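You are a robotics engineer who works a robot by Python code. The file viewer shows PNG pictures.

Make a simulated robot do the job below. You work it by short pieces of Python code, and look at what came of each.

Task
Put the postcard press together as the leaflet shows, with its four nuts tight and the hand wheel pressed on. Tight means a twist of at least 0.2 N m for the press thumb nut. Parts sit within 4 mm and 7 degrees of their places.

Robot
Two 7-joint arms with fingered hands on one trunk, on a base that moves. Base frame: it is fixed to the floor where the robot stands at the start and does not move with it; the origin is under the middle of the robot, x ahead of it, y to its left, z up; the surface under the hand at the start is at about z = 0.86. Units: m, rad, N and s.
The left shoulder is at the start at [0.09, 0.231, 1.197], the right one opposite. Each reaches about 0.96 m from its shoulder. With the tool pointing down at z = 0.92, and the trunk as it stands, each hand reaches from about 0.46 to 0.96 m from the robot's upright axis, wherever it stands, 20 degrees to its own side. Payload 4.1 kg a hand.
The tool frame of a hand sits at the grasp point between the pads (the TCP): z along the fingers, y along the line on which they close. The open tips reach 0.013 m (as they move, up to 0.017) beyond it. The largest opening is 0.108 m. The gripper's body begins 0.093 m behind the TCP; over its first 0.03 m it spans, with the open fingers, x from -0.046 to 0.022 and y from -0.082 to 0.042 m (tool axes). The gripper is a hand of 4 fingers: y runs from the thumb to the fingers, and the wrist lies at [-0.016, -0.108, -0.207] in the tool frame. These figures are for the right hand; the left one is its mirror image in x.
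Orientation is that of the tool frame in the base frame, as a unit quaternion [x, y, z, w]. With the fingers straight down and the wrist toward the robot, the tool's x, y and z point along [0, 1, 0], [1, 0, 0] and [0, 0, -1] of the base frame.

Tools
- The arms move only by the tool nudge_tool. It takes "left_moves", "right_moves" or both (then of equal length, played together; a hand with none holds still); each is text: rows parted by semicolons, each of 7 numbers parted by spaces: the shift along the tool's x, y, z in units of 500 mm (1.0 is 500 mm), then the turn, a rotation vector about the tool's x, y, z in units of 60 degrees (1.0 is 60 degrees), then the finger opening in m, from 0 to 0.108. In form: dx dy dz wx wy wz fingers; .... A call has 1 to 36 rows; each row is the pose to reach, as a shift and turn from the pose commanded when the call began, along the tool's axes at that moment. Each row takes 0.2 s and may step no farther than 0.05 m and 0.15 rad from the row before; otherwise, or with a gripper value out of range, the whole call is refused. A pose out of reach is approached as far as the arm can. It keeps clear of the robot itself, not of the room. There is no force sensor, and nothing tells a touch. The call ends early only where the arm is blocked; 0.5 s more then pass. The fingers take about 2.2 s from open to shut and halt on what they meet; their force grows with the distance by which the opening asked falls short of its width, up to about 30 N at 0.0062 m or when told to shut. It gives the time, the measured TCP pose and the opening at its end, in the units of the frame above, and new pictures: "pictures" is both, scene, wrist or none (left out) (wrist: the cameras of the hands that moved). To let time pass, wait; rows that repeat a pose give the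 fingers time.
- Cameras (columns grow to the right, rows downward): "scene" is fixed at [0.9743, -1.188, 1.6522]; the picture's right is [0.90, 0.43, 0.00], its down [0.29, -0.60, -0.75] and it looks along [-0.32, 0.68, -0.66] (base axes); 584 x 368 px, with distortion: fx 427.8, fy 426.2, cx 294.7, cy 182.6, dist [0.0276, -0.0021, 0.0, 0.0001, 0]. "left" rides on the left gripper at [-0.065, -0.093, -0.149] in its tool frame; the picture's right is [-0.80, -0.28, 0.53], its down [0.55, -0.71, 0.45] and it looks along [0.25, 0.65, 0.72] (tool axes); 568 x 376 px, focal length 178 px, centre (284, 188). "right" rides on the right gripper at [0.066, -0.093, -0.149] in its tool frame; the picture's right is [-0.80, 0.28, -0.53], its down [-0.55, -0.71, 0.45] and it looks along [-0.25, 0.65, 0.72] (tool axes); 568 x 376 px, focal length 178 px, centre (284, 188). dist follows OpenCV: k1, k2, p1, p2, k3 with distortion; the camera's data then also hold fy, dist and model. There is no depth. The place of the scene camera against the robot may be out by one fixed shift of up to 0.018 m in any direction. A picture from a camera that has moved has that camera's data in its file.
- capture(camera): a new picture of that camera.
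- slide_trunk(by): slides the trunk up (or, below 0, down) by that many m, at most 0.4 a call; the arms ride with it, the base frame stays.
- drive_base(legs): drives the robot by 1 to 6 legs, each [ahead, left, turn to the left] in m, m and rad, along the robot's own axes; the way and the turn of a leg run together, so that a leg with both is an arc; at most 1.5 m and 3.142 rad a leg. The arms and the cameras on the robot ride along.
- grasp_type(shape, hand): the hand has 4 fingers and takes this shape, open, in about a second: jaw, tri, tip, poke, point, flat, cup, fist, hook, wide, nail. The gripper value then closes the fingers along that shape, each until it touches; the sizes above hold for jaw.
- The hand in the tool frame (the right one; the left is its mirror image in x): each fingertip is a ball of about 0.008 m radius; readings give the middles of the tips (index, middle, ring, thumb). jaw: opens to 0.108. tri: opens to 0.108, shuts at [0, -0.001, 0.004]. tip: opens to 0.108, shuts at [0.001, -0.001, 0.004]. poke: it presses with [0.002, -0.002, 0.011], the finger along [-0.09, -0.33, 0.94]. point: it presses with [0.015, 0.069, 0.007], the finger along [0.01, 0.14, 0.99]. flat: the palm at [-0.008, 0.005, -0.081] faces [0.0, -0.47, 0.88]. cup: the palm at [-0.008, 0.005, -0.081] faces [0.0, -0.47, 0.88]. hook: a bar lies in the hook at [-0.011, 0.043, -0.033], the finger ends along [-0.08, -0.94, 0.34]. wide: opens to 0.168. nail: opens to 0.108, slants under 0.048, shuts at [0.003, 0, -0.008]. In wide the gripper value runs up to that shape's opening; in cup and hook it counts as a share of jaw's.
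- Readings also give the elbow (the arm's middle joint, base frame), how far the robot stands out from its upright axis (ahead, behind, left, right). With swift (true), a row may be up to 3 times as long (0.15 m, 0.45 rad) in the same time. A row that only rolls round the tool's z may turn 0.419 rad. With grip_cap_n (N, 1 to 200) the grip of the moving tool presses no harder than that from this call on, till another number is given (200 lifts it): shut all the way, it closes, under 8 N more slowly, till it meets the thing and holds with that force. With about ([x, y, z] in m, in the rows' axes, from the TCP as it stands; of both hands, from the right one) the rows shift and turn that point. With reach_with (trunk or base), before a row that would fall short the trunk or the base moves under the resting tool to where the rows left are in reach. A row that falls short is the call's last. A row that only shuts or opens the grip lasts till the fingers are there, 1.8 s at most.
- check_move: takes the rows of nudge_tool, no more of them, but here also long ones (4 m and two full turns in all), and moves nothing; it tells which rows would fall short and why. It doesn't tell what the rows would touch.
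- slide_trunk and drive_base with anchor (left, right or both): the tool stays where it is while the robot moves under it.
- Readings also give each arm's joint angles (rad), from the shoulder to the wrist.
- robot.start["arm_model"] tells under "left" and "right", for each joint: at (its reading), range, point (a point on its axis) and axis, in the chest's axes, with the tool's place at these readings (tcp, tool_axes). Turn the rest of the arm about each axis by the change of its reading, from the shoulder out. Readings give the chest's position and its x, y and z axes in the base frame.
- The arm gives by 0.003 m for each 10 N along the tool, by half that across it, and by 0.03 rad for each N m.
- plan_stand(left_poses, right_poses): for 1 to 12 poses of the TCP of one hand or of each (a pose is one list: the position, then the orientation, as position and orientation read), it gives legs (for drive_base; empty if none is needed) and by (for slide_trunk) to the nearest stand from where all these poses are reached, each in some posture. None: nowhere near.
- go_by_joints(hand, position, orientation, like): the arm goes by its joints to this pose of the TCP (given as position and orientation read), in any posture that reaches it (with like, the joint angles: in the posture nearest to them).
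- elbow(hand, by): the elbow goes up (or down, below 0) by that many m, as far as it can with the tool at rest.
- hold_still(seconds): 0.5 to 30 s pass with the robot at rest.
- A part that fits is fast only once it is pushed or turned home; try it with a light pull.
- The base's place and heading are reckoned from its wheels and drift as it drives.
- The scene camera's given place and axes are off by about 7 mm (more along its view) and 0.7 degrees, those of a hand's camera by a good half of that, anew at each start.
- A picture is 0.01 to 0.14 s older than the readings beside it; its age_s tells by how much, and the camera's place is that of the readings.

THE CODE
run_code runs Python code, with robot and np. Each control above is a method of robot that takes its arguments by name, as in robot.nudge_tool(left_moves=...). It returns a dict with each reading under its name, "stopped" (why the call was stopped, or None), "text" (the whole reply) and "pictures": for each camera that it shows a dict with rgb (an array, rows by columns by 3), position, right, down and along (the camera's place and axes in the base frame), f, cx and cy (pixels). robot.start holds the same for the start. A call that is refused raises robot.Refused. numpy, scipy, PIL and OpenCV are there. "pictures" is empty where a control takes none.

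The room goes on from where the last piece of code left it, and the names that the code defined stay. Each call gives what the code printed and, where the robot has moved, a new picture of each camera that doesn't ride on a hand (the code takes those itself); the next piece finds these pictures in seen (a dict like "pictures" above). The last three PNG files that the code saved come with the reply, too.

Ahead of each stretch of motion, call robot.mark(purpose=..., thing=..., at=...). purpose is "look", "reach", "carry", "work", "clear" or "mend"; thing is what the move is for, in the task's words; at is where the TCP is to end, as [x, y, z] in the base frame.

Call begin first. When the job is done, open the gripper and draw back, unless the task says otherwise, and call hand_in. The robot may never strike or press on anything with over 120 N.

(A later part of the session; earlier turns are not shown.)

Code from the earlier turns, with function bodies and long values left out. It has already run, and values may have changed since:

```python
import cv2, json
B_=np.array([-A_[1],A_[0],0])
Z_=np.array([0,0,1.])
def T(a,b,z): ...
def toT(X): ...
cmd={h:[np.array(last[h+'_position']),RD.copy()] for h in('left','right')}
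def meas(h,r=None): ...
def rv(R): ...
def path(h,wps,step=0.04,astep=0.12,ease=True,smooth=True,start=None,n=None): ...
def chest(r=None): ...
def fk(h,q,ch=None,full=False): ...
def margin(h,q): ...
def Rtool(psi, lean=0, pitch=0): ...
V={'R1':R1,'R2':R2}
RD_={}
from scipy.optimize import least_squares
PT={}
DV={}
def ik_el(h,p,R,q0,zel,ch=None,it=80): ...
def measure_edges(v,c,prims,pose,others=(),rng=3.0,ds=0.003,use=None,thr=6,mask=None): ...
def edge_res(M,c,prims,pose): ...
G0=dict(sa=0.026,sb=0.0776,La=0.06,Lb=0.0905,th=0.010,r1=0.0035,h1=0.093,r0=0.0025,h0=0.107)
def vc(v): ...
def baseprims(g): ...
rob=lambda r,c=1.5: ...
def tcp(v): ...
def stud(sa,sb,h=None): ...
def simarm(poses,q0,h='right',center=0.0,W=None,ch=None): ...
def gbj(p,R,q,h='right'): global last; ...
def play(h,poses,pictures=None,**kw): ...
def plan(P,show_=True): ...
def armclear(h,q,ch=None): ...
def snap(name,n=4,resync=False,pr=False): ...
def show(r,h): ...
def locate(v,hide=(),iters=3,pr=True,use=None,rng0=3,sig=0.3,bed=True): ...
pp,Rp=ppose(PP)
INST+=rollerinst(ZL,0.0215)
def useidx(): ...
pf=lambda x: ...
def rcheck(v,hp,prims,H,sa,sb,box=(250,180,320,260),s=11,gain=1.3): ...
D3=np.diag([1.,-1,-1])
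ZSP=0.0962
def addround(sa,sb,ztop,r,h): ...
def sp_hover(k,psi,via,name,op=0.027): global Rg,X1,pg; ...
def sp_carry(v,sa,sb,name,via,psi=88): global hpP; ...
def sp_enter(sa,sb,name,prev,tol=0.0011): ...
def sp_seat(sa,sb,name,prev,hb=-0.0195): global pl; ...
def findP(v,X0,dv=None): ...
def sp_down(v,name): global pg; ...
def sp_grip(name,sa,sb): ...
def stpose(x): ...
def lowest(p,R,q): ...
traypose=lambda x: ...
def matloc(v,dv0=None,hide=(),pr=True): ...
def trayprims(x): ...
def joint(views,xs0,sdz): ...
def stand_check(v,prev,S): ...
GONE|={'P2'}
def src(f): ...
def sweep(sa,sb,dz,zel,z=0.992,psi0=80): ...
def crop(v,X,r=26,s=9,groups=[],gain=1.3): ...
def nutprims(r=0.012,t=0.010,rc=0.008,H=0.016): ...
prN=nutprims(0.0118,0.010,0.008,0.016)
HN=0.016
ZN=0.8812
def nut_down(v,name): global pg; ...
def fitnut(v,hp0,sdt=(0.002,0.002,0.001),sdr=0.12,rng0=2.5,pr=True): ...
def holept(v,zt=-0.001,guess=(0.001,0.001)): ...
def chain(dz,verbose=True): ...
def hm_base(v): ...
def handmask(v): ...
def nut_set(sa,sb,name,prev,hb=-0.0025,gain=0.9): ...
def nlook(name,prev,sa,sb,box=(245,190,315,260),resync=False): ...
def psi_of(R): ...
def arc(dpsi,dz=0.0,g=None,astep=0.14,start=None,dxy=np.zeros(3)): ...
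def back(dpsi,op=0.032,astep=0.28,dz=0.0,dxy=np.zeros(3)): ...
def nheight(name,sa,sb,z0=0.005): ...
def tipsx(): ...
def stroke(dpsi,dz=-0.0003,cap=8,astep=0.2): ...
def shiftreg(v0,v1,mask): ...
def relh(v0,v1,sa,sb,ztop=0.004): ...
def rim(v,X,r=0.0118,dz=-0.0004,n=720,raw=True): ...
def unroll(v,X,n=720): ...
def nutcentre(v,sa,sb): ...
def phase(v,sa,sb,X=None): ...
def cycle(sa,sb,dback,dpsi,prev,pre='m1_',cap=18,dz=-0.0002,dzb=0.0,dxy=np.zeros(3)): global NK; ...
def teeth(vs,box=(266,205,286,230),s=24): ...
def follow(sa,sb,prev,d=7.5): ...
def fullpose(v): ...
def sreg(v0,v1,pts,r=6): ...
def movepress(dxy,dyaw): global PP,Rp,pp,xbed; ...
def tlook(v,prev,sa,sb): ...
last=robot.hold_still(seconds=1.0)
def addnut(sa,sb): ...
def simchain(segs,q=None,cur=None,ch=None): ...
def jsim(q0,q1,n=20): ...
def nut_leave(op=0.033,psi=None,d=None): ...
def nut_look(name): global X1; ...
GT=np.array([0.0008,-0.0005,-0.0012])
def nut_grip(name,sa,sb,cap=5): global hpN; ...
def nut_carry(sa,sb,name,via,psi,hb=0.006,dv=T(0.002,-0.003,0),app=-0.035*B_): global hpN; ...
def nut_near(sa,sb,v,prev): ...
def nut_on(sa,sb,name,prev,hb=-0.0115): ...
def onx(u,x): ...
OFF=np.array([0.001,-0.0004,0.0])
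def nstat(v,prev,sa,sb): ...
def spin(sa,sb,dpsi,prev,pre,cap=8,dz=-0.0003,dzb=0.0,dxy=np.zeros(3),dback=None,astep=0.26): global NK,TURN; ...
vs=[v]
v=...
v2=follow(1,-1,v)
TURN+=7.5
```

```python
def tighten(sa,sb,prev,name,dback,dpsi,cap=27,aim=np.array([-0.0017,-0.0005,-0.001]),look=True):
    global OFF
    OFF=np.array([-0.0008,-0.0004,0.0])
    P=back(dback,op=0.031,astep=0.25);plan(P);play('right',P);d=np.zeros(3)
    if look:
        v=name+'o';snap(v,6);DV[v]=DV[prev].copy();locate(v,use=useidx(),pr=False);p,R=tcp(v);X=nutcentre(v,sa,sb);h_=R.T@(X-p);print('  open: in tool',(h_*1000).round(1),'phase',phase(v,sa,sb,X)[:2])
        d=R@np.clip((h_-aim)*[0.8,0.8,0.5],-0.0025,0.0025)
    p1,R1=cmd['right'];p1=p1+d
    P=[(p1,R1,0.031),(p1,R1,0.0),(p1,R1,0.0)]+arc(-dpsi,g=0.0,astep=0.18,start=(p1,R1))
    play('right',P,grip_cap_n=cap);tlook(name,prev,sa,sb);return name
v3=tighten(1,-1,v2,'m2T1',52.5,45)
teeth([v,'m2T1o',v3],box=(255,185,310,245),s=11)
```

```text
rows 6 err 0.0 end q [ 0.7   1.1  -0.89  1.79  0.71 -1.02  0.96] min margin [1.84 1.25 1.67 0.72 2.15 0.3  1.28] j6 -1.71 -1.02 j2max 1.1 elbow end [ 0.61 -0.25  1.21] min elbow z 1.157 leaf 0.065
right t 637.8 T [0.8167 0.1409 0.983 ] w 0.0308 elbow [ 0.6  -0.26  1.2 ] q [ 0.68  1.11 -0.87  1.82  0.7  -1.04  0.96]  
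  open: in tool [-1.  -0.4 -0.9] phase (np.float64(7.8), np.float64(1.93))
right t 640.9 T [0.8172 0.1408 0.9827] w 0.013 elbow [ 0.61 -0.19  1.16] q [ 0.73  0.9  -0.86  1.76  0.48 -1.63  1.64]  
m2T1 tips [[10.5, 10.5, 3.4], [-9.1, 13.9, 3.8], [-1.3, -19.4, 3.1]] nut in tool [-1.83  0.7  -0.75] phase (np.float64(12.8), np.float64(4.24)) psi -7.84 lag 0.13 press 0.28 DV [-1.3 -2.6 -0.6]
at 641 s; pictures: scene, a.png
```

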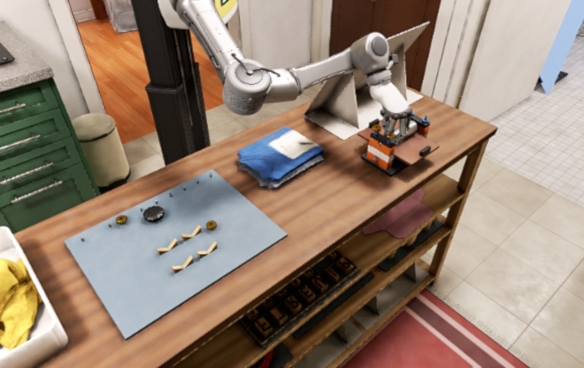

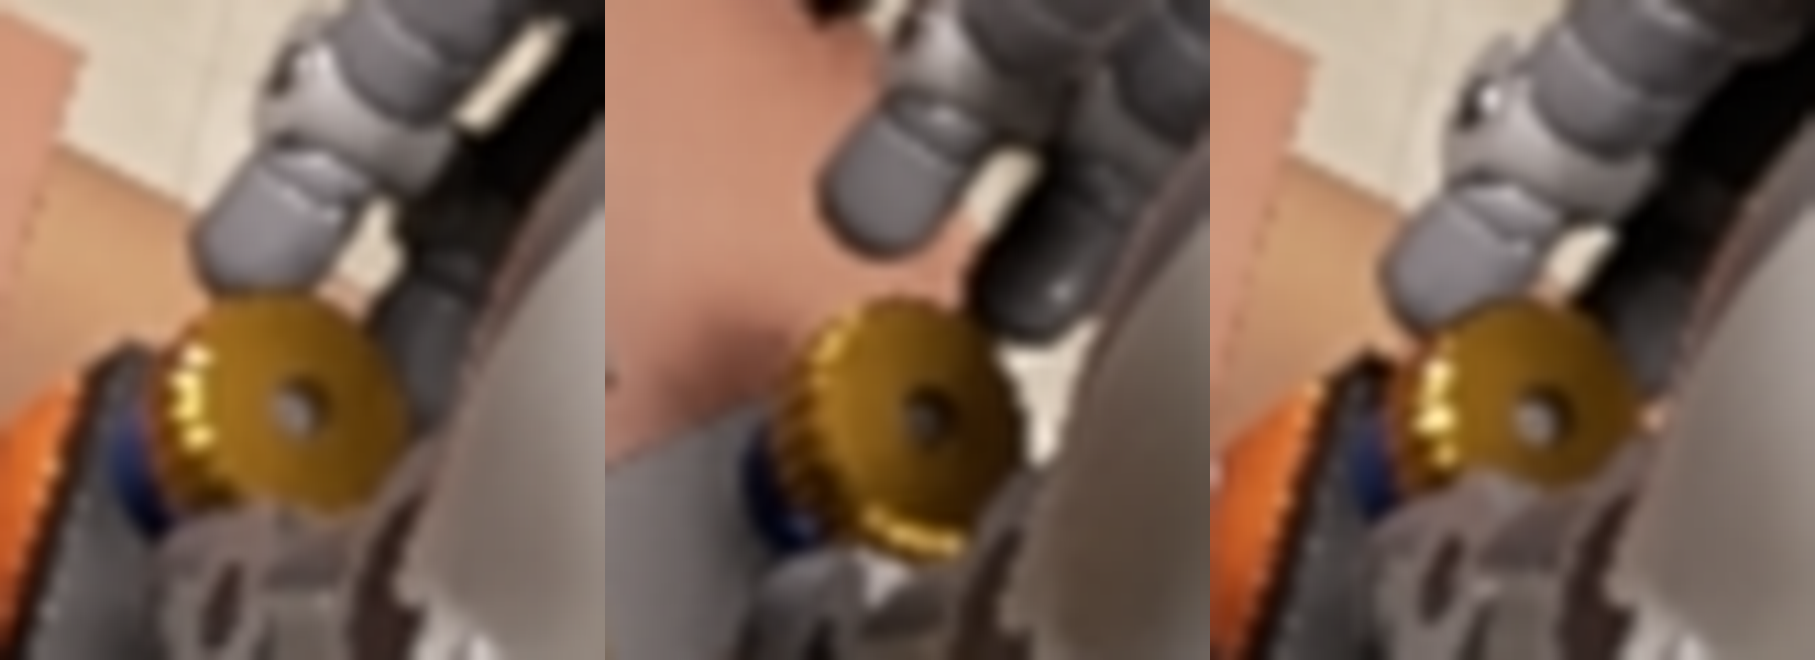

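```python
v4=tighten(1,-1,v3,'m2T2',37.5,37.5,cap=29,look=False)
teeth([v3,v4],box=(258,195,304,243),s=18)
```

```text
rows 5 err 0.0 end q [ 0.69  1.07 -0.88  1.8   0.65 -1.12  1.09] min margin [1.84 1.3  1.69 0.71 2.22 0.39 1.37] j6 -1.61 -1.12 j2max 1.07 elbow end [ 0.61 -0.24  1.2 ] min elbow z 1.163 leaf 0.069
right t 643.3 T [0.8165 0.1423 0.9841] w 0.0323 elbow [ 0.61 -0.25  1.2 ] q [ 0.69  1.08 -0.88  1.83  0.63 -1.14  1.11]  
right t 646.1 T [0.8158 0.1422 0.9838] w 0.014 elbow [ 0.61 -0.19  1.16] q [ 0.74  0.91 -0.86  1.76  0.49 -1.63  1.64]  
m2T2 tips [[9.8, 10.4, 4.7], [-10.5, 14.0, 4.3], [-1.2, -19.2, 1.5]] nut in tool [-2.28  0.65 -1.03] phase (np.float64(11.0), np.float64(4.14)) psi -7.82 lag 0.16 press 0.3 DV [-0.9 -1.6 -0.3]
at 646 s; pictures: scene, a.png
```

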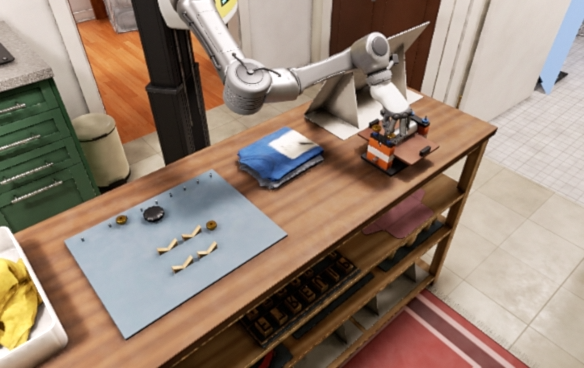

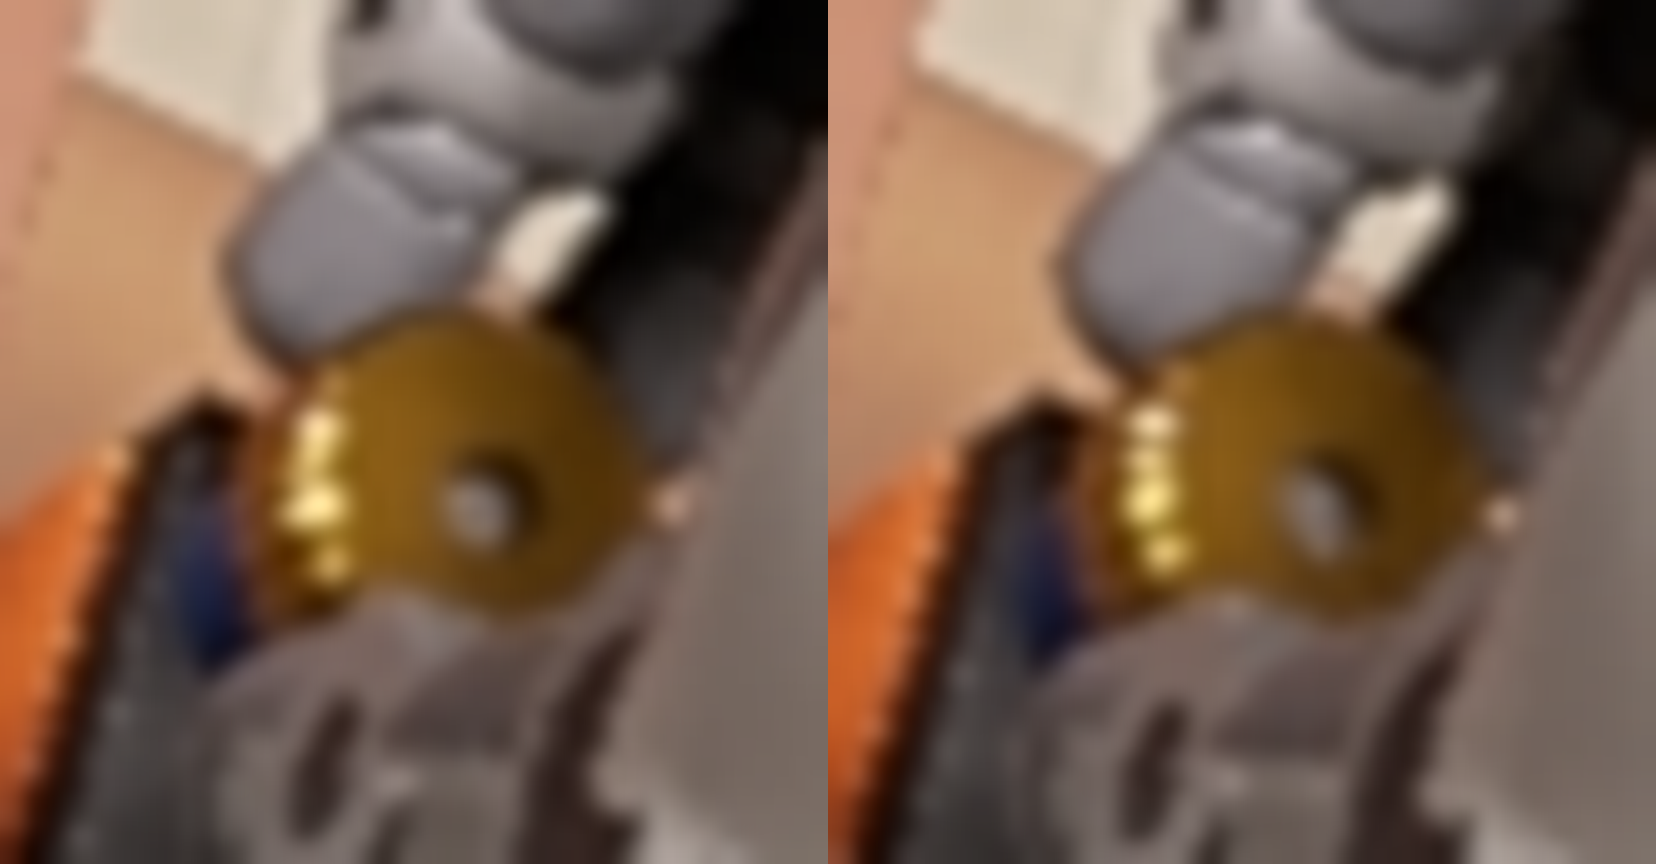

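```python
robot.mark(purpose='look',thing='press thumb nut',at=cmd['right'][0].tolist())
p0,R0_=cmd['right'];z0=np.array(last['right_position']);t0=tipsx()
play('right',[(p0-z*Z_,R0_,0.0) for z in (0.004,0.008)]);z1=np.array(last['right_position']);tlook('m2P','m2T2',1,-1)
print((z1-z0)*1000,t0,toT(tcp('m2P')[0]-tcp('m2T2')[0])*1000,toT(RD_['m2P'][1]-RD_['m2T2'][1])*1000)
for nm,u,r in [('index',(280,205),5),('thumb',(279,236),6),('nut',(284,222),6)]:
    m=np.zeros((376,568),np.uint8);cv2.circle(m,u,r,1,-1);print(nm,shiftreg('m2T2','m2P',m).round(2))
teeth(['m2T2','m2P'],box=(250,185,310,255),s=13)
```

```text
right t 647.0 T [0.8157 0.1413 0.9807] w 0.0143 elbow [ 0.6  -0.19  1.16] q [ 0.73  0.9  -0.86  1.75  0.48 -1.62  1.64]  
m2P tips [[9.8, 10.4, 4.7], [-10.5, 14.0, 4.3], [-1.2, -19.2, 1.5]] nut in tool [-2.37  0.64 -2.66] phase (np.float64(12.0), np.float64(2.9)) psi -7.74 lag 0.24 press 0.35 DV [-1.1 -0.7 -0.2]
[-0.5 -0.8 -3.1] tips [[9.8, 10.4, 4.7], [-10.5, 14.0, 4.3], [-1.2, -19.2, 1.5]] [ 0.1478  0.3865 -1.508 ] [ 0.3105 -0.5408 -1.6598]
index [ 0.04 -0.02]
thumb [ 0.01 -0.02]
nut [ 0.88 -0.06]
at 647 s; pictures: scene, a.png
```

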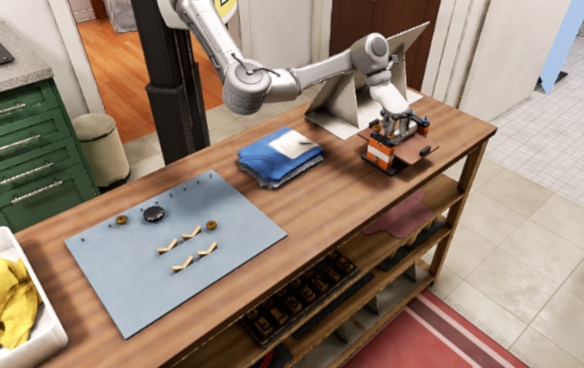

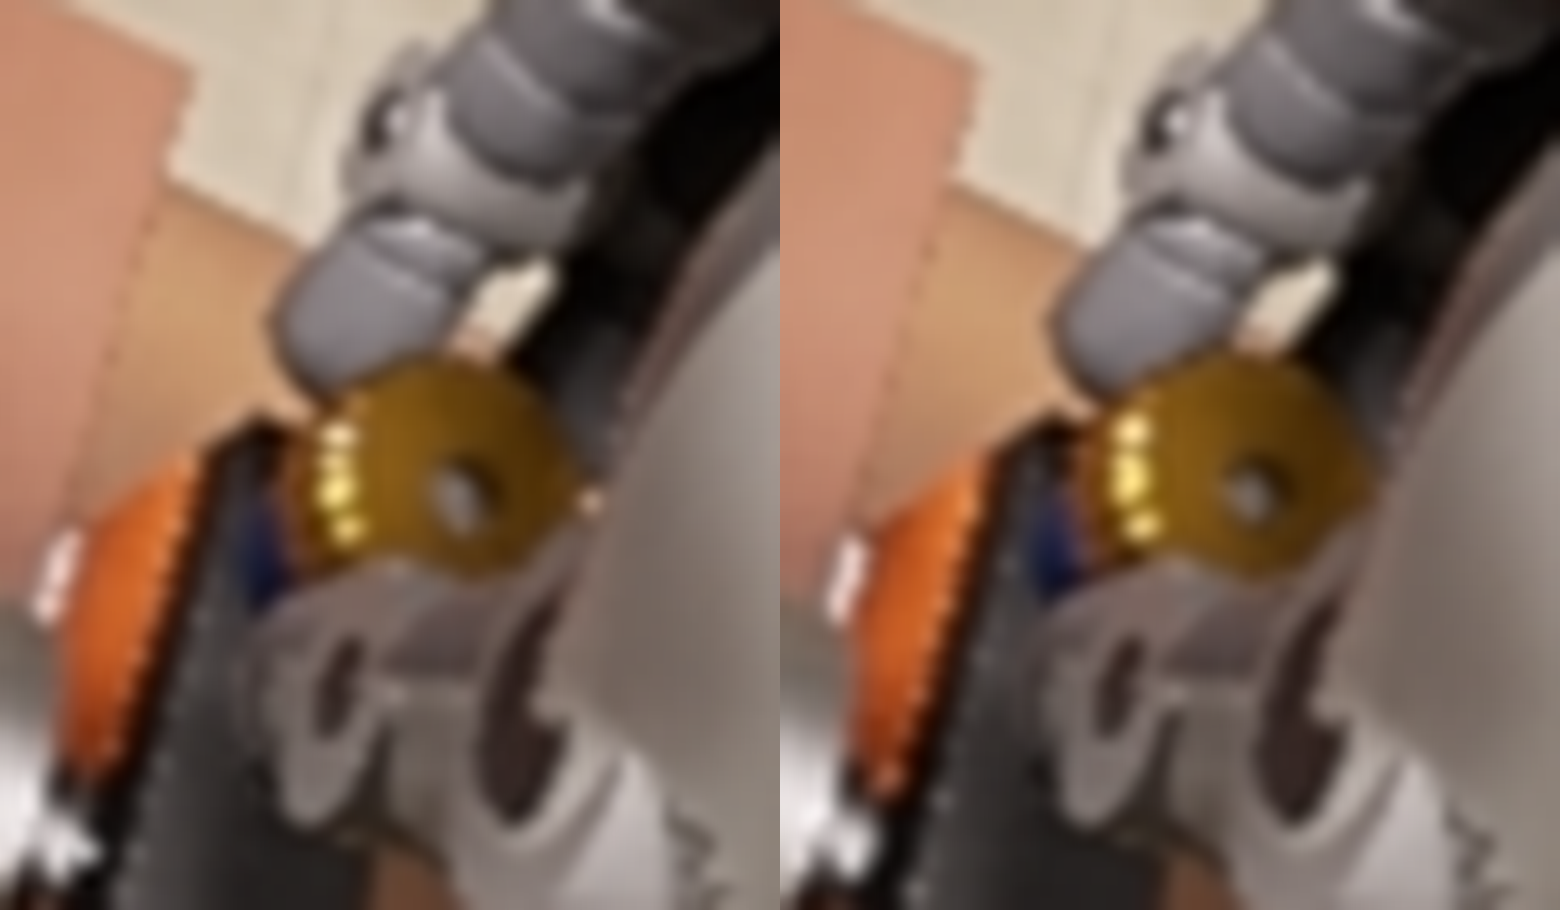

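```python
addnut(1,-1)
p0,R0_=cmd['right'];p1=p0+0.007*Z_;pe=p1+0.055*Z_-0.03*B_
robot.mark(purpose='clear',thing='press thumb nut',at=pe.tolist())
P=[(p1,R0_,0.0),(p1,R0_,0.033)]+path('right',[(p1+0.03*Z_,R0_,0.033),(pe,Rtool(8),0.033)],start=(p1,R0_));P=[(a,b,0.033 if i else 0.0) for i,(a,b,c) in enumerate(P)];plan(P);play('right',P,grip_cap_n=5)
cp0,cR0=chest()
def sweep2(sa,sb,dz,zel,psi0=80):
    ch=(cp0+dz*Z_,cR0);p=stud(sa,sb)+0.003*Z_
    q0,e=ik_el('right',p,Rtool(psi0),[0.9,0.8,-0.8,1.5,1.1,-1.0,0.2],zel,ch);out={}
    for sg in (1,-1):
        ps=np.arange(psi0,psi0+sg*200,sg*5);Q=simarm([(p,Rtool(x)) for x in ps],q0,ch=ch);lim=None
        for x,q in zip(ps,Q):
            pp_,RR=fk('right',q,ch);er=np.linalg.norm(pp_-p)+0.3*np.linalg.norm(rv(RR.T@Rtool(x)));m=margin('right',q);cl=armclear('right',q,ch)
            if er>0.002 or m.min()<0.12 or cl<0.025 or q[3]<0.55: lim=(int(x-sg*5),'j%d'%(m.argmin()+1) if m.min()<0.12 else 'leaf' if cl<0.025 else 'reach');break
        out[sg]=lim
    return out[-1],out[1],round(e,4),q0.round(2)
for dz in (0,0.06,0.11):
    for zel in (1.17,1.23,1.29):
        print(dz,zel,[sweep2(sa,sb,dz,zel+dz*0.6)[:3] for sa,sb in [(-1,1),(1,1)]])
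```

```text
rows 7 err 0.0 end q [ 0.71  1.08 -0.79  1.89  0.62 -1.47  1.39] min margin [1.86 1.29 1.7  0.62 2.25 0.37 1.37] j6 -1.64 -1.47 j2max 1.08 elbow end [ 0.61 -0.24  1.2 ] min elbow z 1.163 leaf 0.069
right t 649.5 T [0.8154 0.1132 1.0372] w 0.0332 elbow [ 0.61 -0.24  1.2 ] q [ 0.7   1.08 -0.78  1.92  0.6  -1.49  1.4 ]  
0 1.17 [((35, 'leaf'), (145, 'reach'), np.float64(0.0)), ((20, 'leaf'), (120, 'reach'), np.float64(0.0))]
0 1.23 [((10, 'leaf'), (145, 'reach'), np.float64(0.0)), ((-10, 'leaf'), (120, 'reach'), np.float64(0.0))]
0 1.29 [((-30, 'leaf'), (145, 'reach'), np.float64(0.0)), ((-60, 'reach'), (120, 'reach'), np.float64(0.0))]
0.06 1.17 [((35, 'leaf'), (135, 'reach'), np.float64(0.0)), ((25, 'leaf'), (115, 'reach'), np.float64(0.0))]
0.06 1.23 [((10, 'leaf'), (135, 'reach'), np.float64(0.0)), ((-10, 'leaf'), (115, 'reach'), np.float64(0.0))]
0.06 1.29 [((-30, 'leaf'), (135, 'reach'), np.float64(0.0)), ((-55, 'reach'), (110, 'reach'), np.float64(0.0))]
0.11 1.17 [((35, 'leaf'), (130, 'reach'), np.float64(0.0)), ((25, 'leaf'), (105, 'reach'), np.float64(0.0))]
0.11 1.23 [((5, 'leaf'), (125, 'reach'), np.float64(0.0)), ((-15, 'leaf'), (105, 'reach'), np.float64(0.0))]
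0.11 1.29 [((-60, 'reach'), (125, 'reach'), np.float64(0.0)), ((-45, 'reach'), (105, 'reach'), np.float64(0.0))]
at 650 s; pictures: scene
```

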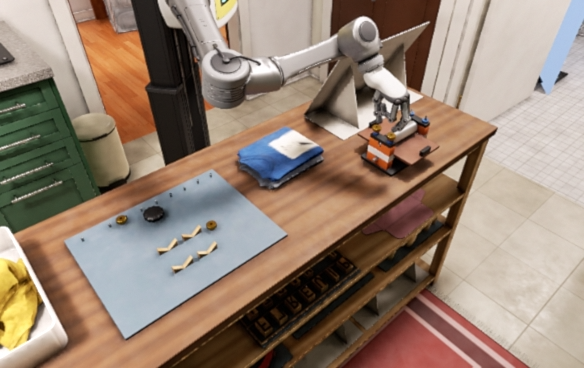

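```python
Rg=Rtool(15);X1=np.r_[PT['N2'][:2],ZN]+T(0.001,0.001,0);pg=X1-Rg@GT
robot.mark(purpose='reach',thing='press thumb nut',at=pg.tolist())
qh,e=ik_el('right',pg+0.10*Z_,Rg,[-0.7,0.85,0.5,2.0,0.85,-0.9,0.3],1.17);print(qh.round(2));jsim(np.array(last['right_joint angles']),qh)
Qs=np.linspace(np.array(last['right_joint angles']),qh,30);Ps=np.array([toT(fk('right',q)[0]) for q in Qs]);assert Ps[:,2].min()>0.935 and Ps[Ps[:,1]>0.09,2].min()>1.005,(Ps)
gbj(pg+0.10*Z_,Rg,qh)
cmd['right'][0]=meas('right',last)[0]
P=path('right',[(pg+0.026*Z_,Rg,0.033)]);plan(P);play('right',P);nut_look('n2h')
```

```text
[-0.79  0.88  0.65  2.1   0.94 -1.01  0.31]
  tcp [[0.813, 0.113, 1.04], [0.784, 0.059, 0.983], [0.763, -0.023, 0.946], [0.744, -0.134, 0.93], [0.718, -0.266, 0.944]] leaf 0.087 tilt 14.7
Traceback (most recent call last):
  File "code294", line 4, in <module>
    Qs=np.linspace(np.array(last['right_joint angles']),qh,30);Ps=np.array([toT(fk('right',q)[0]) for q in Qs]);assert Ps[:,2].min()>0.935 and Ps[Ps[:,1]>0.09,2].min()>1.005,(Ps)
                                                                                                                       ^^^^^^^^^^^^^^^^^^^^^^^^^^^^^^^^^^^^^^^^^^^^^^^^^^^^^^
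AssertionError: [[ 0.8131  0.1131  1.0403]
 [ 0.8076  0.1061  1.0294]
 [ 0.8025  0.0984  1.0191]
 [ 0.7976  0.09    1.0094]
 [ 0.793   0.0809  1.0002]
 [ 0.7886  0.071   0.9917]
 [ 0.7845  0.0604  0.9836]
 [ 0.7806  0.049   0.9761]
 [ 0.7769  0.0368  0.9691]
 [ 0.7734  0.0239  0.9627]
 [ 0.7701  0.0101  0.9567]
 [ 0.767  -0.0044  0.9513]
 [ 0.7639 -0.0197  0.9465]
 [ 0.7609 -0.0358  0.9422]
 [ 0.7578 -0.0527  0.9385]
 [ 0.7548 -0.0703  0.9354]
 [ 0.7517 -0.0886  0.9329]
 [ 0.7485 -0.1076  0.9311]
 [ 0.7452 -0.1273  0.9301]
 [ 0.7417 -0.1477  0.9298]
 [ 0.738  -0.1685  0.9303]
 [ 0.734  -0.1899  0.9316]
 [ 0.7298 -0.2118  0.9339]
 [ 0.7253 -0.234   0.9372]
 [ 0.7205 -0.2566  0.9415]
 [ 0.7153 -0.2793  0.9469]
 [ 0.7099 -0.3022  0.9533]
 [ 0.7041 -0.325   0.961 ]
 [ 0.6981 -0.3478  0.9699]
 [ 0.6918 -0.3704  0.98  ]]
at 650 s; pictures: none, as the robot has not moved
```

```python
gbj(pg+0.10*Z_,Rg,qh)
cmd['right'][0]=meas('right',last)[0]
P=path('right',[(pg+0.026*Z_,Rg,0.033)]);plan(P);play('right',P);nut_look('n2h')
```

```text
right t 653.4 T [ 0.692  -0.3695  0.9807] w 0.0332 elbow [ 0.26 -0.51  1.17] q [-0.8   0.89  0.65  2.12  0.94 -1.    0.33]  
rows 4 err 0.0 end q [-0.71  0.82  0.5   1.99  0.84 -0.9   0.26] min margin [0.38 1.22 1.95 0.43 1.94 1.02 2.69] j6 -0.98 -0.9 j2max 0.88 elbow end [ 0.26 -0.48  1.13] min elbow z 1.132 leaf 0.441
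right t 654.5 T [ 0.6926 -0.371   0.9056] w 0.0332 elbow [ 0.26 -0.48  1.13] q [-0.72  0.81  0.5   2.    0.83 -0.9   0.27]  
 moved mm [-0.22  0.25  0.  ] 78 0.24
[ 0.691  -0.37    0.8812] in tool [-0.5632 -3.5362 21.8349] [[0.0092, 0.0238, 0.0055], [-0.0099, 0.025, 0.0031], [-0.027, -0.0071, -0.0598], [-0.0019, -0.0256, 0.0028]]
at 654 s; pictures: scene, a.png
```

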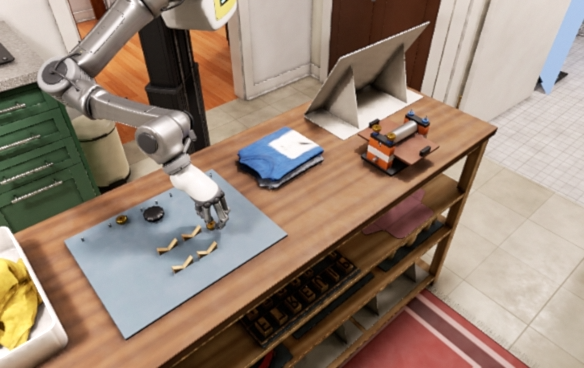

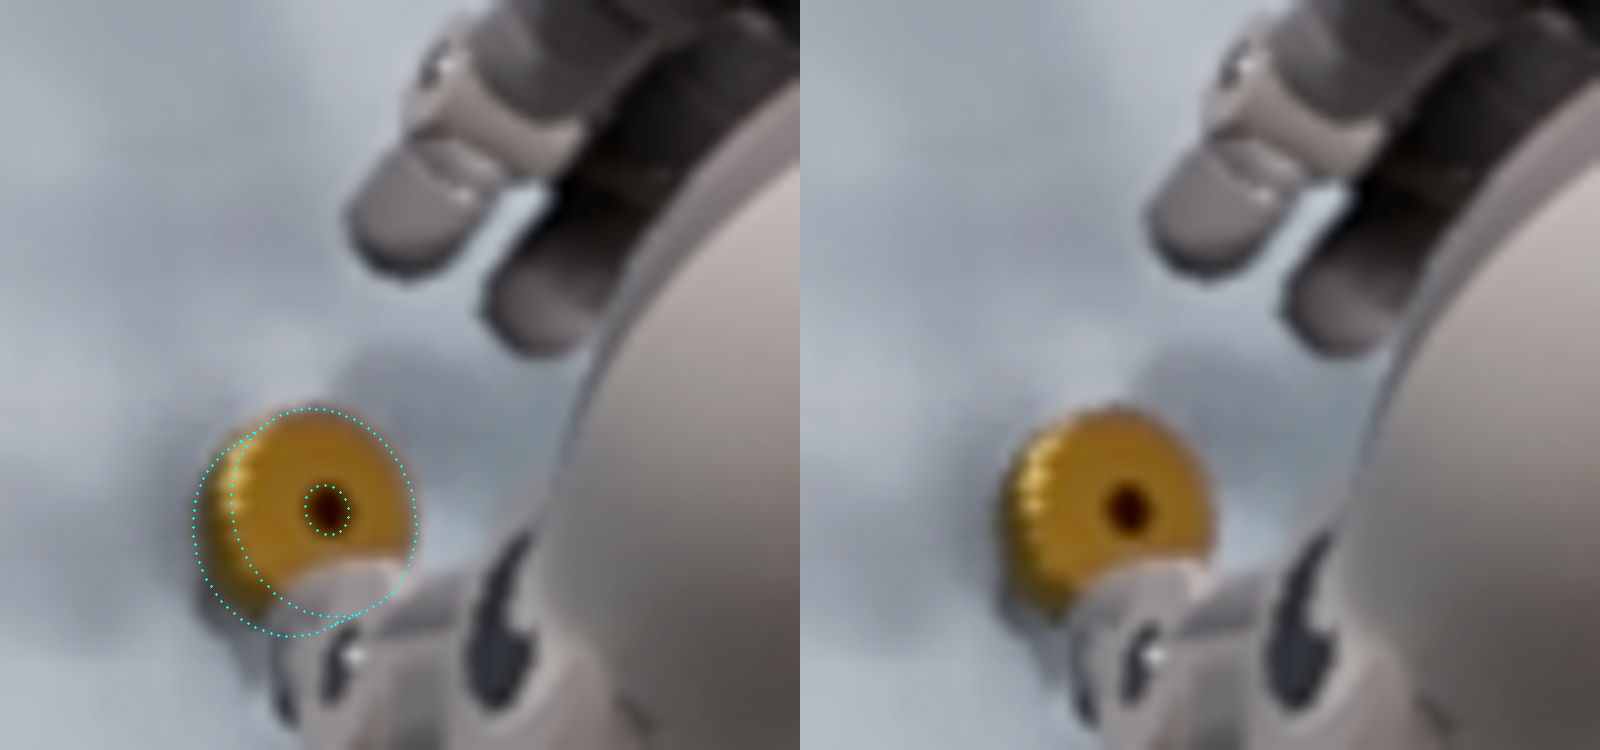

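```python
nut_down('n2h','n2a')
p,R=tcp('n2a');d=R.T@(X1-p)-GT
if np.linalg.norm(d[:2])<0.0028 and abs(d[2])<0.0018: nut_grip('n2',-1,1);GONE.add('N2')
```

```text
right t 655.7 T [ 0.689  -0.3728  0.8817] w 0.0332 elbow [ 0.25 -0.48  1.12] q [-0.7   0.78  0.47  1.96  0.81 -0.87  0.24]  
 moved mm [-0.39 -0.84 -0.  ] 91 0.26
[ 0.6911 -0.3708  0.8802] in tool [ 0.1398 -0.3893 -0.974 ] [[0.0092, 0.0238, 0.0055], [-0.0099, 0.025, 0.0031], [-0.027, -0.0071, -0.0598], [-0.0019, -0.0256, 0.0028]]
right t 656.8 T [ 0.6891 -0.3727  0.8821] w 0.0178 elbow [ 0.25 -0.48  1.12] q [-0.7   0.78  0.47  1.96  0.81 -0.87  0.24]  
[[0.01, 0.0151, 0.0042], [-0.0099, 0.0124, 0.0046], [-0.027, -0.0071, -0.0598], [-0.0023, -0.0215, 0.0032]]
right t 658.1 T [ 0.6902 -0.3744  0.9079] w 0.0155 elbow [ 0.25 -0.48  1.13] q [-0.73  0.81  0.51  2.    0.84 -0.9   0.26]  
[[0.0102, 0.014, 0.005], [-0.0102, 0.0145, 0.0043], [-0.027, -0.0066, -0.0666], [-0.0008, -0.0199, 0.004]]
 in hand mm [ 0.93 -1.42 -0.92] up [ 0.171  0.033 -0.985] sd [ 0.4  0.6  0.9 48.6 35.5] 80 0.23
[ 0.1655 -1.2451 -1.    ]
 in hand mm [ 0.12 -0.62 -0.69] up [-0.073 -0.059 -0.996] sd [ 0.3  0.6  0.9 39.  29.9] 89 0.19
[ 0.5908 -0.7517 -1.    ]
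at 658 s; pictures: scene, a.png
```

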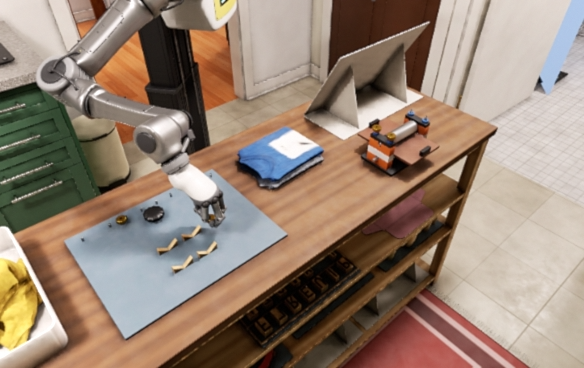

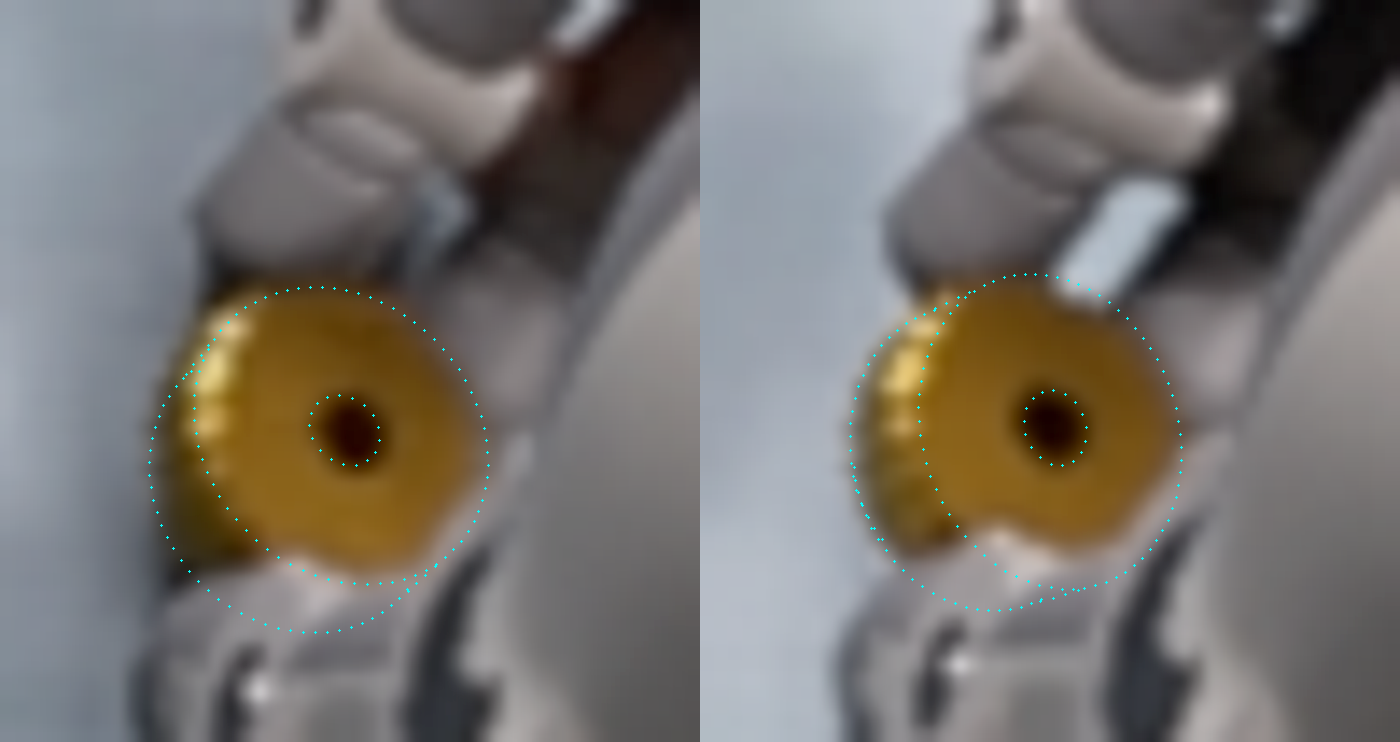

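```python
hpN=(holept('n2c',zt=-0.001)[0]+[-0.0002,-0.0001,0],D3);print(hpN[0])
def rng_from(q0,p,psi0):
    ps=np.arange(psi0,psi0-220,-5);Q=simarm([(p,Rtool(x)) for x in ps],q0)
    for x,q in zip(ps,Q):
        pp_,RR=fk('right',q);er=np.linalg.norm(pp_-p)+0.3*np.linalg.norm(rv(RR.T@Rtool(x)));m=margin('right',q);cl=armclear('right',q)
        if er>0.002 or m.min()<0.12 or cl<0.03: return int(x+5),'j%d'%(m.argmin()+1) if m.min()<0.12 else 'leaf' if cl<0.03 else 'err',np.abs(np.diff(Q[:list(ps).index(x)],axis=0)).max().round(2)
s=stud(-1,1)+0.003*Z_
for psi in (135,140):
    q,cur=simchain([('carry',[(T(0.72,-0.28,0.95),Rtool(30)),(T(0.77,-0.05,1.03),Rtool(85)),(T(0.77,0.2,1.035),Rtool(psi-10)),(s+0.03*Z_,Rtool(psi))])])
    z0=fk('right',q,None,True)[2][3][2]
    for d in (0,0.03,0.05,0.07):
        q2,e=ik_el('right',cur[0],cur[1],q,z0+d);print(psi,d,q2.round(2),round(e,4),rng_from(q2,s,psi))
```

```text
[ 0.0004 -0.0009 -0.001 ]
   carry 21 err 0.0 minmargin 0.44 j6 leaf 0.098 q [ 1.1   0.58 -0.61  0.93  1.6  -1.57 -1.27] j2max 1.29 elb [ 0.61 -0.01  1.22] dq 0.15
135 0 [ 1.1   0.58 -0.61  0.93  1.6  -1.57 -1.27] 0.0 (45, 'leaf', np.float64(0.12))
135 0.03 [ 1.17  0.65 -0.86  0.93  1.82 -1.45 -1.29] 0.0 (45, 'leaf', np.float64(0.15))
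135 0.05 [ 1.23  0.69 -1.02  0.92  1.96 -1.38 -1.32] 0.0 (45, 'leaf', np.float64(0.18))
135 0.07 [ 1.29  0.71 -1.18  0.9   2.1  -1.32 -1.36] 0.0 (45, 'leaf', np.float64(0.23))
   carry 22 err 0.0 minmargin 0.39 j6 leaf 0.095 q [ 1.14  0.55 -0.62  0.85  1.61 -1.62 -1.38] j2max 1.29 elb [0.61 0.   1.23] dq 0.16
140 0 [ 1.14  0.55 -0.62  0.85  1.61 -1.62 -1.38] 0.0 (45, 'leaf', np.float64(0.12))
140 0.03 [ 1.21  0.62 -0.9   0.84  1.86 -1.5  -1.41] 0.0 (45, 'leaf', np.float64(0.15))
140 0.05 [ 1.27  0.65 -1.07  0.82  2.02 -1.44 -1.44] 0.0 (45, 'leaf', np.float64(0.19))
140 0.07 [ 1.34  0.66 -1.26  0.79  2.19 -1.38 -1.49] 0.0 (45, 'leaf', np.float64(0.38))
at 658 s; pictures: none, as the robot has not moved
```

```python
psi=138
q,cur=simchain([('carry',[(T(0.72,-0.28,0.95),Rtool(30)),(T(0.77,-0.05,1.03),Rtool(85)),(T(0.77,0.2,1.035),Rtool(psi-10)),(s+0.03*Z_,Rtool(psi))])])
z0=fk('right',q,None,True)[2][3][2]
for d in (0,0.02,0.035,0.05):
    q2,e=ik_el('right',cur[0],cur[1],q,z0+d);ps=np.arange(psi,-45,-6);Q=simarm([(s,Rtool(x)) for x in ps],q2)
    print(d,[(int(x),int(armclear('right',a)*1000)) for x,a in zip(ps,Q)][12::2],'margin',np.min([margin('right',a) for a in Q],0).round(2),'dq',np.abs(np.diff(Q,axis=0)).max().round(2),'j6',Q[:,5].max().round(2))
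```

```text
carry 21 err 0.0 minmargin 0.41 j6 leaf 0.096 q [ 1.12  0.56 -0.61  0.88  1.61 -1.6  -1.34] j2max 1.29 elb [ 0.61 -0.    1.22] dq 0.16
0 [(66, 44), (54, 34), (42, 27), (30, 7), (18, -11), (6, -27), (-6, -34), (-18, -33), (-30, -31), (-42, -27)] margin [1.86 0.58 1.94 0.79 1.27 0.02 1.18] dq 0.14 j6 -1.14
0.02 [(66, 44), (54, 34), (42, 29), (30, 29), (18, 17), (6, 2), (-6, -11), (-18, -23), (-30, -37), (-42, -38)] margin [1.82 0.71 1.67 0.78 1.1  0.01 1.01] dq 0.17 j6 -0.96
0.035 [(66, 44), (54, 34), (42, 29), (30, 29), (18, 33), (6, 24), (-6, 14), (-18, 4), (-30, -16), (-42, -23)] margin [1.78 0.8  1.46 0.78 0.99 0.03 0.88] dq 0.19 j6 -0.81
0.05 [(66, 44), (54, 34), (42, 29), (30, 29), (18, 33), (6, 37), (-6, 34), (-18, 32), (-30, 16), (-42, 7)] margin [1.74 0.88 1.2  0.76 0.88 0.09 0.75] dq 0.22 j6 -0.66
at 658 s; pictures: none, as the robot has not moved
```

```python
def nut_carry2(sa,sb,name,via,psi,el,hb=0.007,dv=T(0.002,-0.003,0)):
    global last
    Rt=Rtool(psi);cb=hpN[0]-HN*hpN[1][:,2];pt=stud(sa,sb)+hb*Z_-Rt@cb
    cmd['right'][0]=0.5*(cmd['right'][0]+tcp(list(V)[-1])[0])
    P=path('right',via+[(pt+0.018*Z_-0.03*B_,Rt),(pt+0.007*Z_,Rt),(pt,Rt)],step=0.04);Q=plan(P);play('right',P)
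    if el: last=robot.elbow(hand='right',by=el);show(last,'right')
    snap(name);print(last['right_fingertips'])
    DV[name]=dv.copy();locate(name,use=useidx());print(fullpose(name))
    h_=holept(name,zt=hpN[0][2]);print(h_)
    return rcheck(name,hpN,prN,HN,sa,sb,box=(220,170,330,280),s=8,gain=1.4)
e=nut_carry2(-1,1,'m3a',[(T(0.72,-0.28,0.95),Rtool(30)),(T(0.77,-0.05,1.03),Rtool(85)),(T(0.77,0.19,1.035),Rtool(128))],138,0.05,hb=0.008)
```

```text
rows 22 err 0.0 end q [ 1.12  0.55 -0.62  0.86  1.6  -1.59 -1.35] min margin [0.45 0.95 1.95 0.44 1.2  0.39 1.65] j6 -1.62 -0.91 j2max 1.29 elbow end [ 0.61 -0.    1.22] min elbow z 1.138 leaf 0.09
right t 663.5 T [0.7629 0.2954 1.0052] w 0.0163 elbow [ 0.61 -0.02  1.21] q [ 1.08  0.57 -0.59  0.96  1.59 -1.6  -1.3 ]  
right t 664.5 T [0.7628 0.2954 1.0055] w 0.0163 elbow [ 0.63 -0.03  1.26] q [ 1.22  0.7  -1.02  0.95  1.97 -1.4  -1.35]  
[[0.0102, 0.014, 0.005], [-0.0102, 0.0145, 0.0043], [-0.0263, -0.0059, -0.0686], [-0.0004, -0.0203, 0.0034]]
m3a shift [ 0.34 -3.35  0.63] sd [0.2  0.19 0.27] n 291 84 med 0.23 0.41
(array([ 0.11, -0.07,  0.14]), np.float64(0.4))
(array([ 0.0007, -0.0002, -0.001 ]), array([282.6972, 221.3763]), np.float64(0.9227993104388609))
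 bottom-tip mm [-1.72 -2.25  7.55] up [0.001 0.002 1.   ]
at 665 s; pictures: scene, a.png
```

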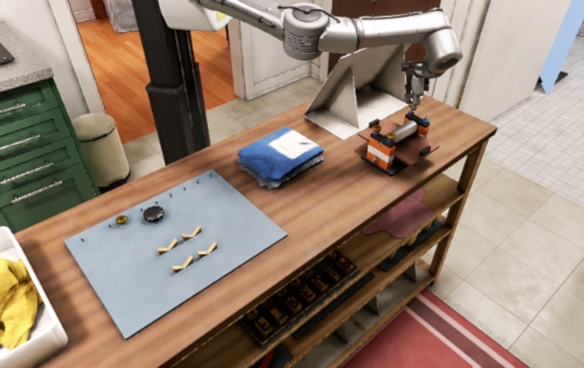

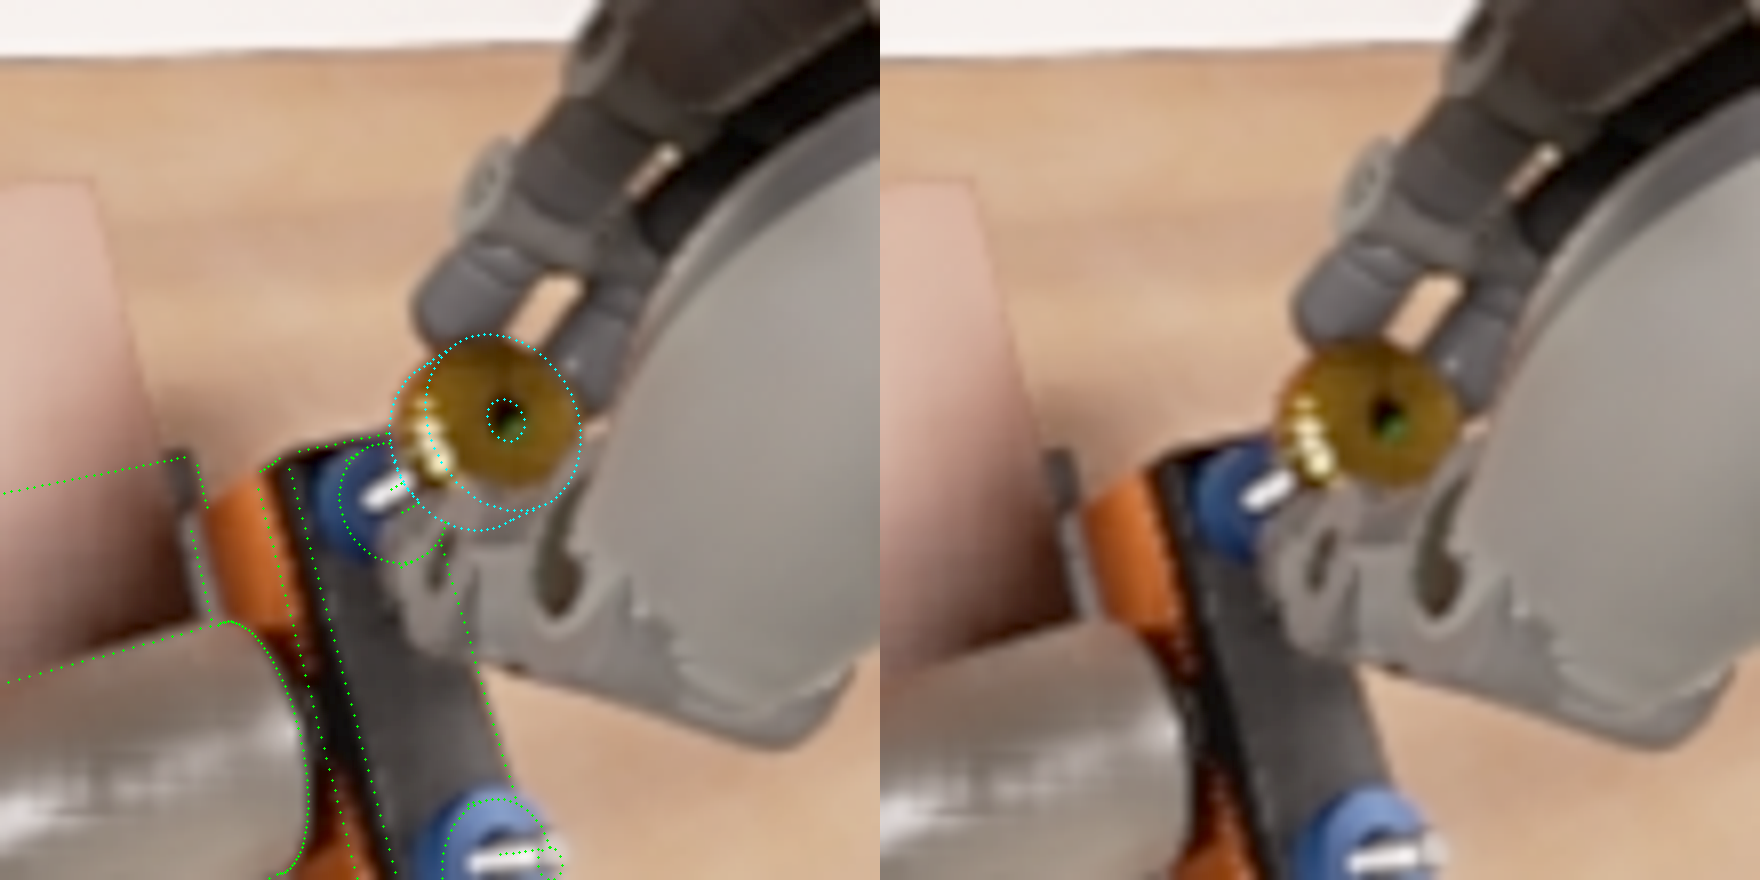

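```python
movepress([0.0004,0],0.3)
v='m3a';locate(v,use=useidx());print(fullpose(v))
prs=baseprims(G0)+INST
print([(i,p[0],np.round(np.array(p[1])*1000).tolist()) for i,p in enumerate(prs)]);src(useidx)
def localstud(v,sa,sb):
    """the stud and its spacer alone: their miss against the model, in the press's axes"""
    c=vc(v);s_=stud(sa,sb);pr_=[('cyl',[0,0,(ZSP-0.004)-G0['h0']],2,0.009,0.004,(1,-1)),('cyl',[0,0,-0.0065],2,0.0022,0.0065,(1,))];x=np.zeros(2)
    for it in range(3):
        M=measure_edges(v,c,pr_,(s_+Rp@np.r_[x,0],Rp),rng=2.2 if it<1 else 1.5,ds=0.001,thr=3)
        s=least_squares(lambda x:np.r_[rob(edge_res(M,c,pr_,(s_+Rp@np.r_[x,0],Rp))/0.3)*0.4,x/0.002],x,x_scale=1e-3);x=s.x
    return (x*1000).round(2),sum(len(m[1]) for m in M),(np.sqrt(np.diag(np.linalg.inv(s.jac.T@s.jac)))*1000).round(2)
print(ZSP,localstud(v,-1,1),localstud(v,1,1),'earlier',localstud('m2a',1,-1),localstud('m1a',-1,-1))
hpN=(np.array([0.0004,-0.0005,-0.001]),D3)
e=rcheck(v,hpN,prN,HN,-1,1,box=(245,190,315,260),s=12,gain=1.6)
```

```text
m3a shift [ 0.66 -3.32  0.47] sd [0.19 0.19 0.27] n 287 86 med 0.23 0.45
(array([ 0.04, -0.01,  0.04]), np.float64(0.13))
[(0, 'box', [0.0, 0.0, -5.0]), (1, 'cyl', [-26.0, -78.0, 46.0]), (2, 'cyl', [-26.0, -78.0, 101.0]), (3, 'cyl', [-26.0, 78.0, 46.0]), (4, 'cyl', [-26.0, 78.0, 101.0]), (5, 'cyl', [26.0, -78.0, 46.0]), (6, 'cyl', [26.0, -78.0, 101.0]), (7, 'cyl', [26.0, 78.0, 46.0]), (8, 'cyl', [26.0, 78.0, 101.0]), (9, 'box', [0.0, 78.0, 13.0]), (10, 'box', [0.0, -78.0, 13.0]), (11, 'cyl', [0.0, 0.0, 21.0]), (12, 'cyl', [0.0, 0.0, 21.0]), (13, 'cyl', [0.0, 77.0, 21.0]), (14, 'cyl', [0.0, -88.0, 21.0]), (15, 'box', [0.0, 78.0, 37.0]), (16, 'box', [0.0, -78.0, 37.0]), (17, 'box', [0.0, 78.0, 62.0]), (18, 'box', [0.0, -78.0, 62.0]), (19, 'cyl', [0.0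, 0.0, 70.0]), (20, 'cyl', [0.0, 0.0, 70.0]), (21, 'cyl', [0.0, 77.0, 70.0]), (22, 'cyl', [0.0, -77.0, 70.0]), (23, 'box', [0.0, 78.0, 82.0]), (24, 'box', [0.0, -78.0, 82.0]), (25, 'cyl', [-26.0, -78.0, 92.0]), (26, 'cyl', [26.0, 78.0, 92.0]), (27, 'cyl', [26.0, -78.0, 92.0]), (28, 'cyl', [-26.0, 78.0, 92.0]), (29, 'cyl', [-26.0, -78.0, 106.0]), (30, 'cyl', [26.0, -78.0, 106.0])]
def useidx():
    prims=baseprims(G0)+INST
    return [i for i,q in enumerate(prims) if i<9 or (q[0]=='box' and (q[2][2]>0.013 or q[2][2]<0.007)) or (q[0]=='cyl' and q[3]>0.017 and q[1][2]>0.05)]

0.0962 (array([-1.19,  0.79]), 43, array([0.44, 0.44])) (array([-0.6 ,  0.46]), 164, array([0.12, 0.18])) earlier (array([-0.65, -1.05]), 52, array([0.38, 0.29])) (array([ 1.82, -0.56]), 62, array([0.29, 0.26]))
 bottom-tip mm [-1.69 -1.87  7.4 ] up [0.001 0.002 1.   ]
at 665 s; pictures: a.png
```

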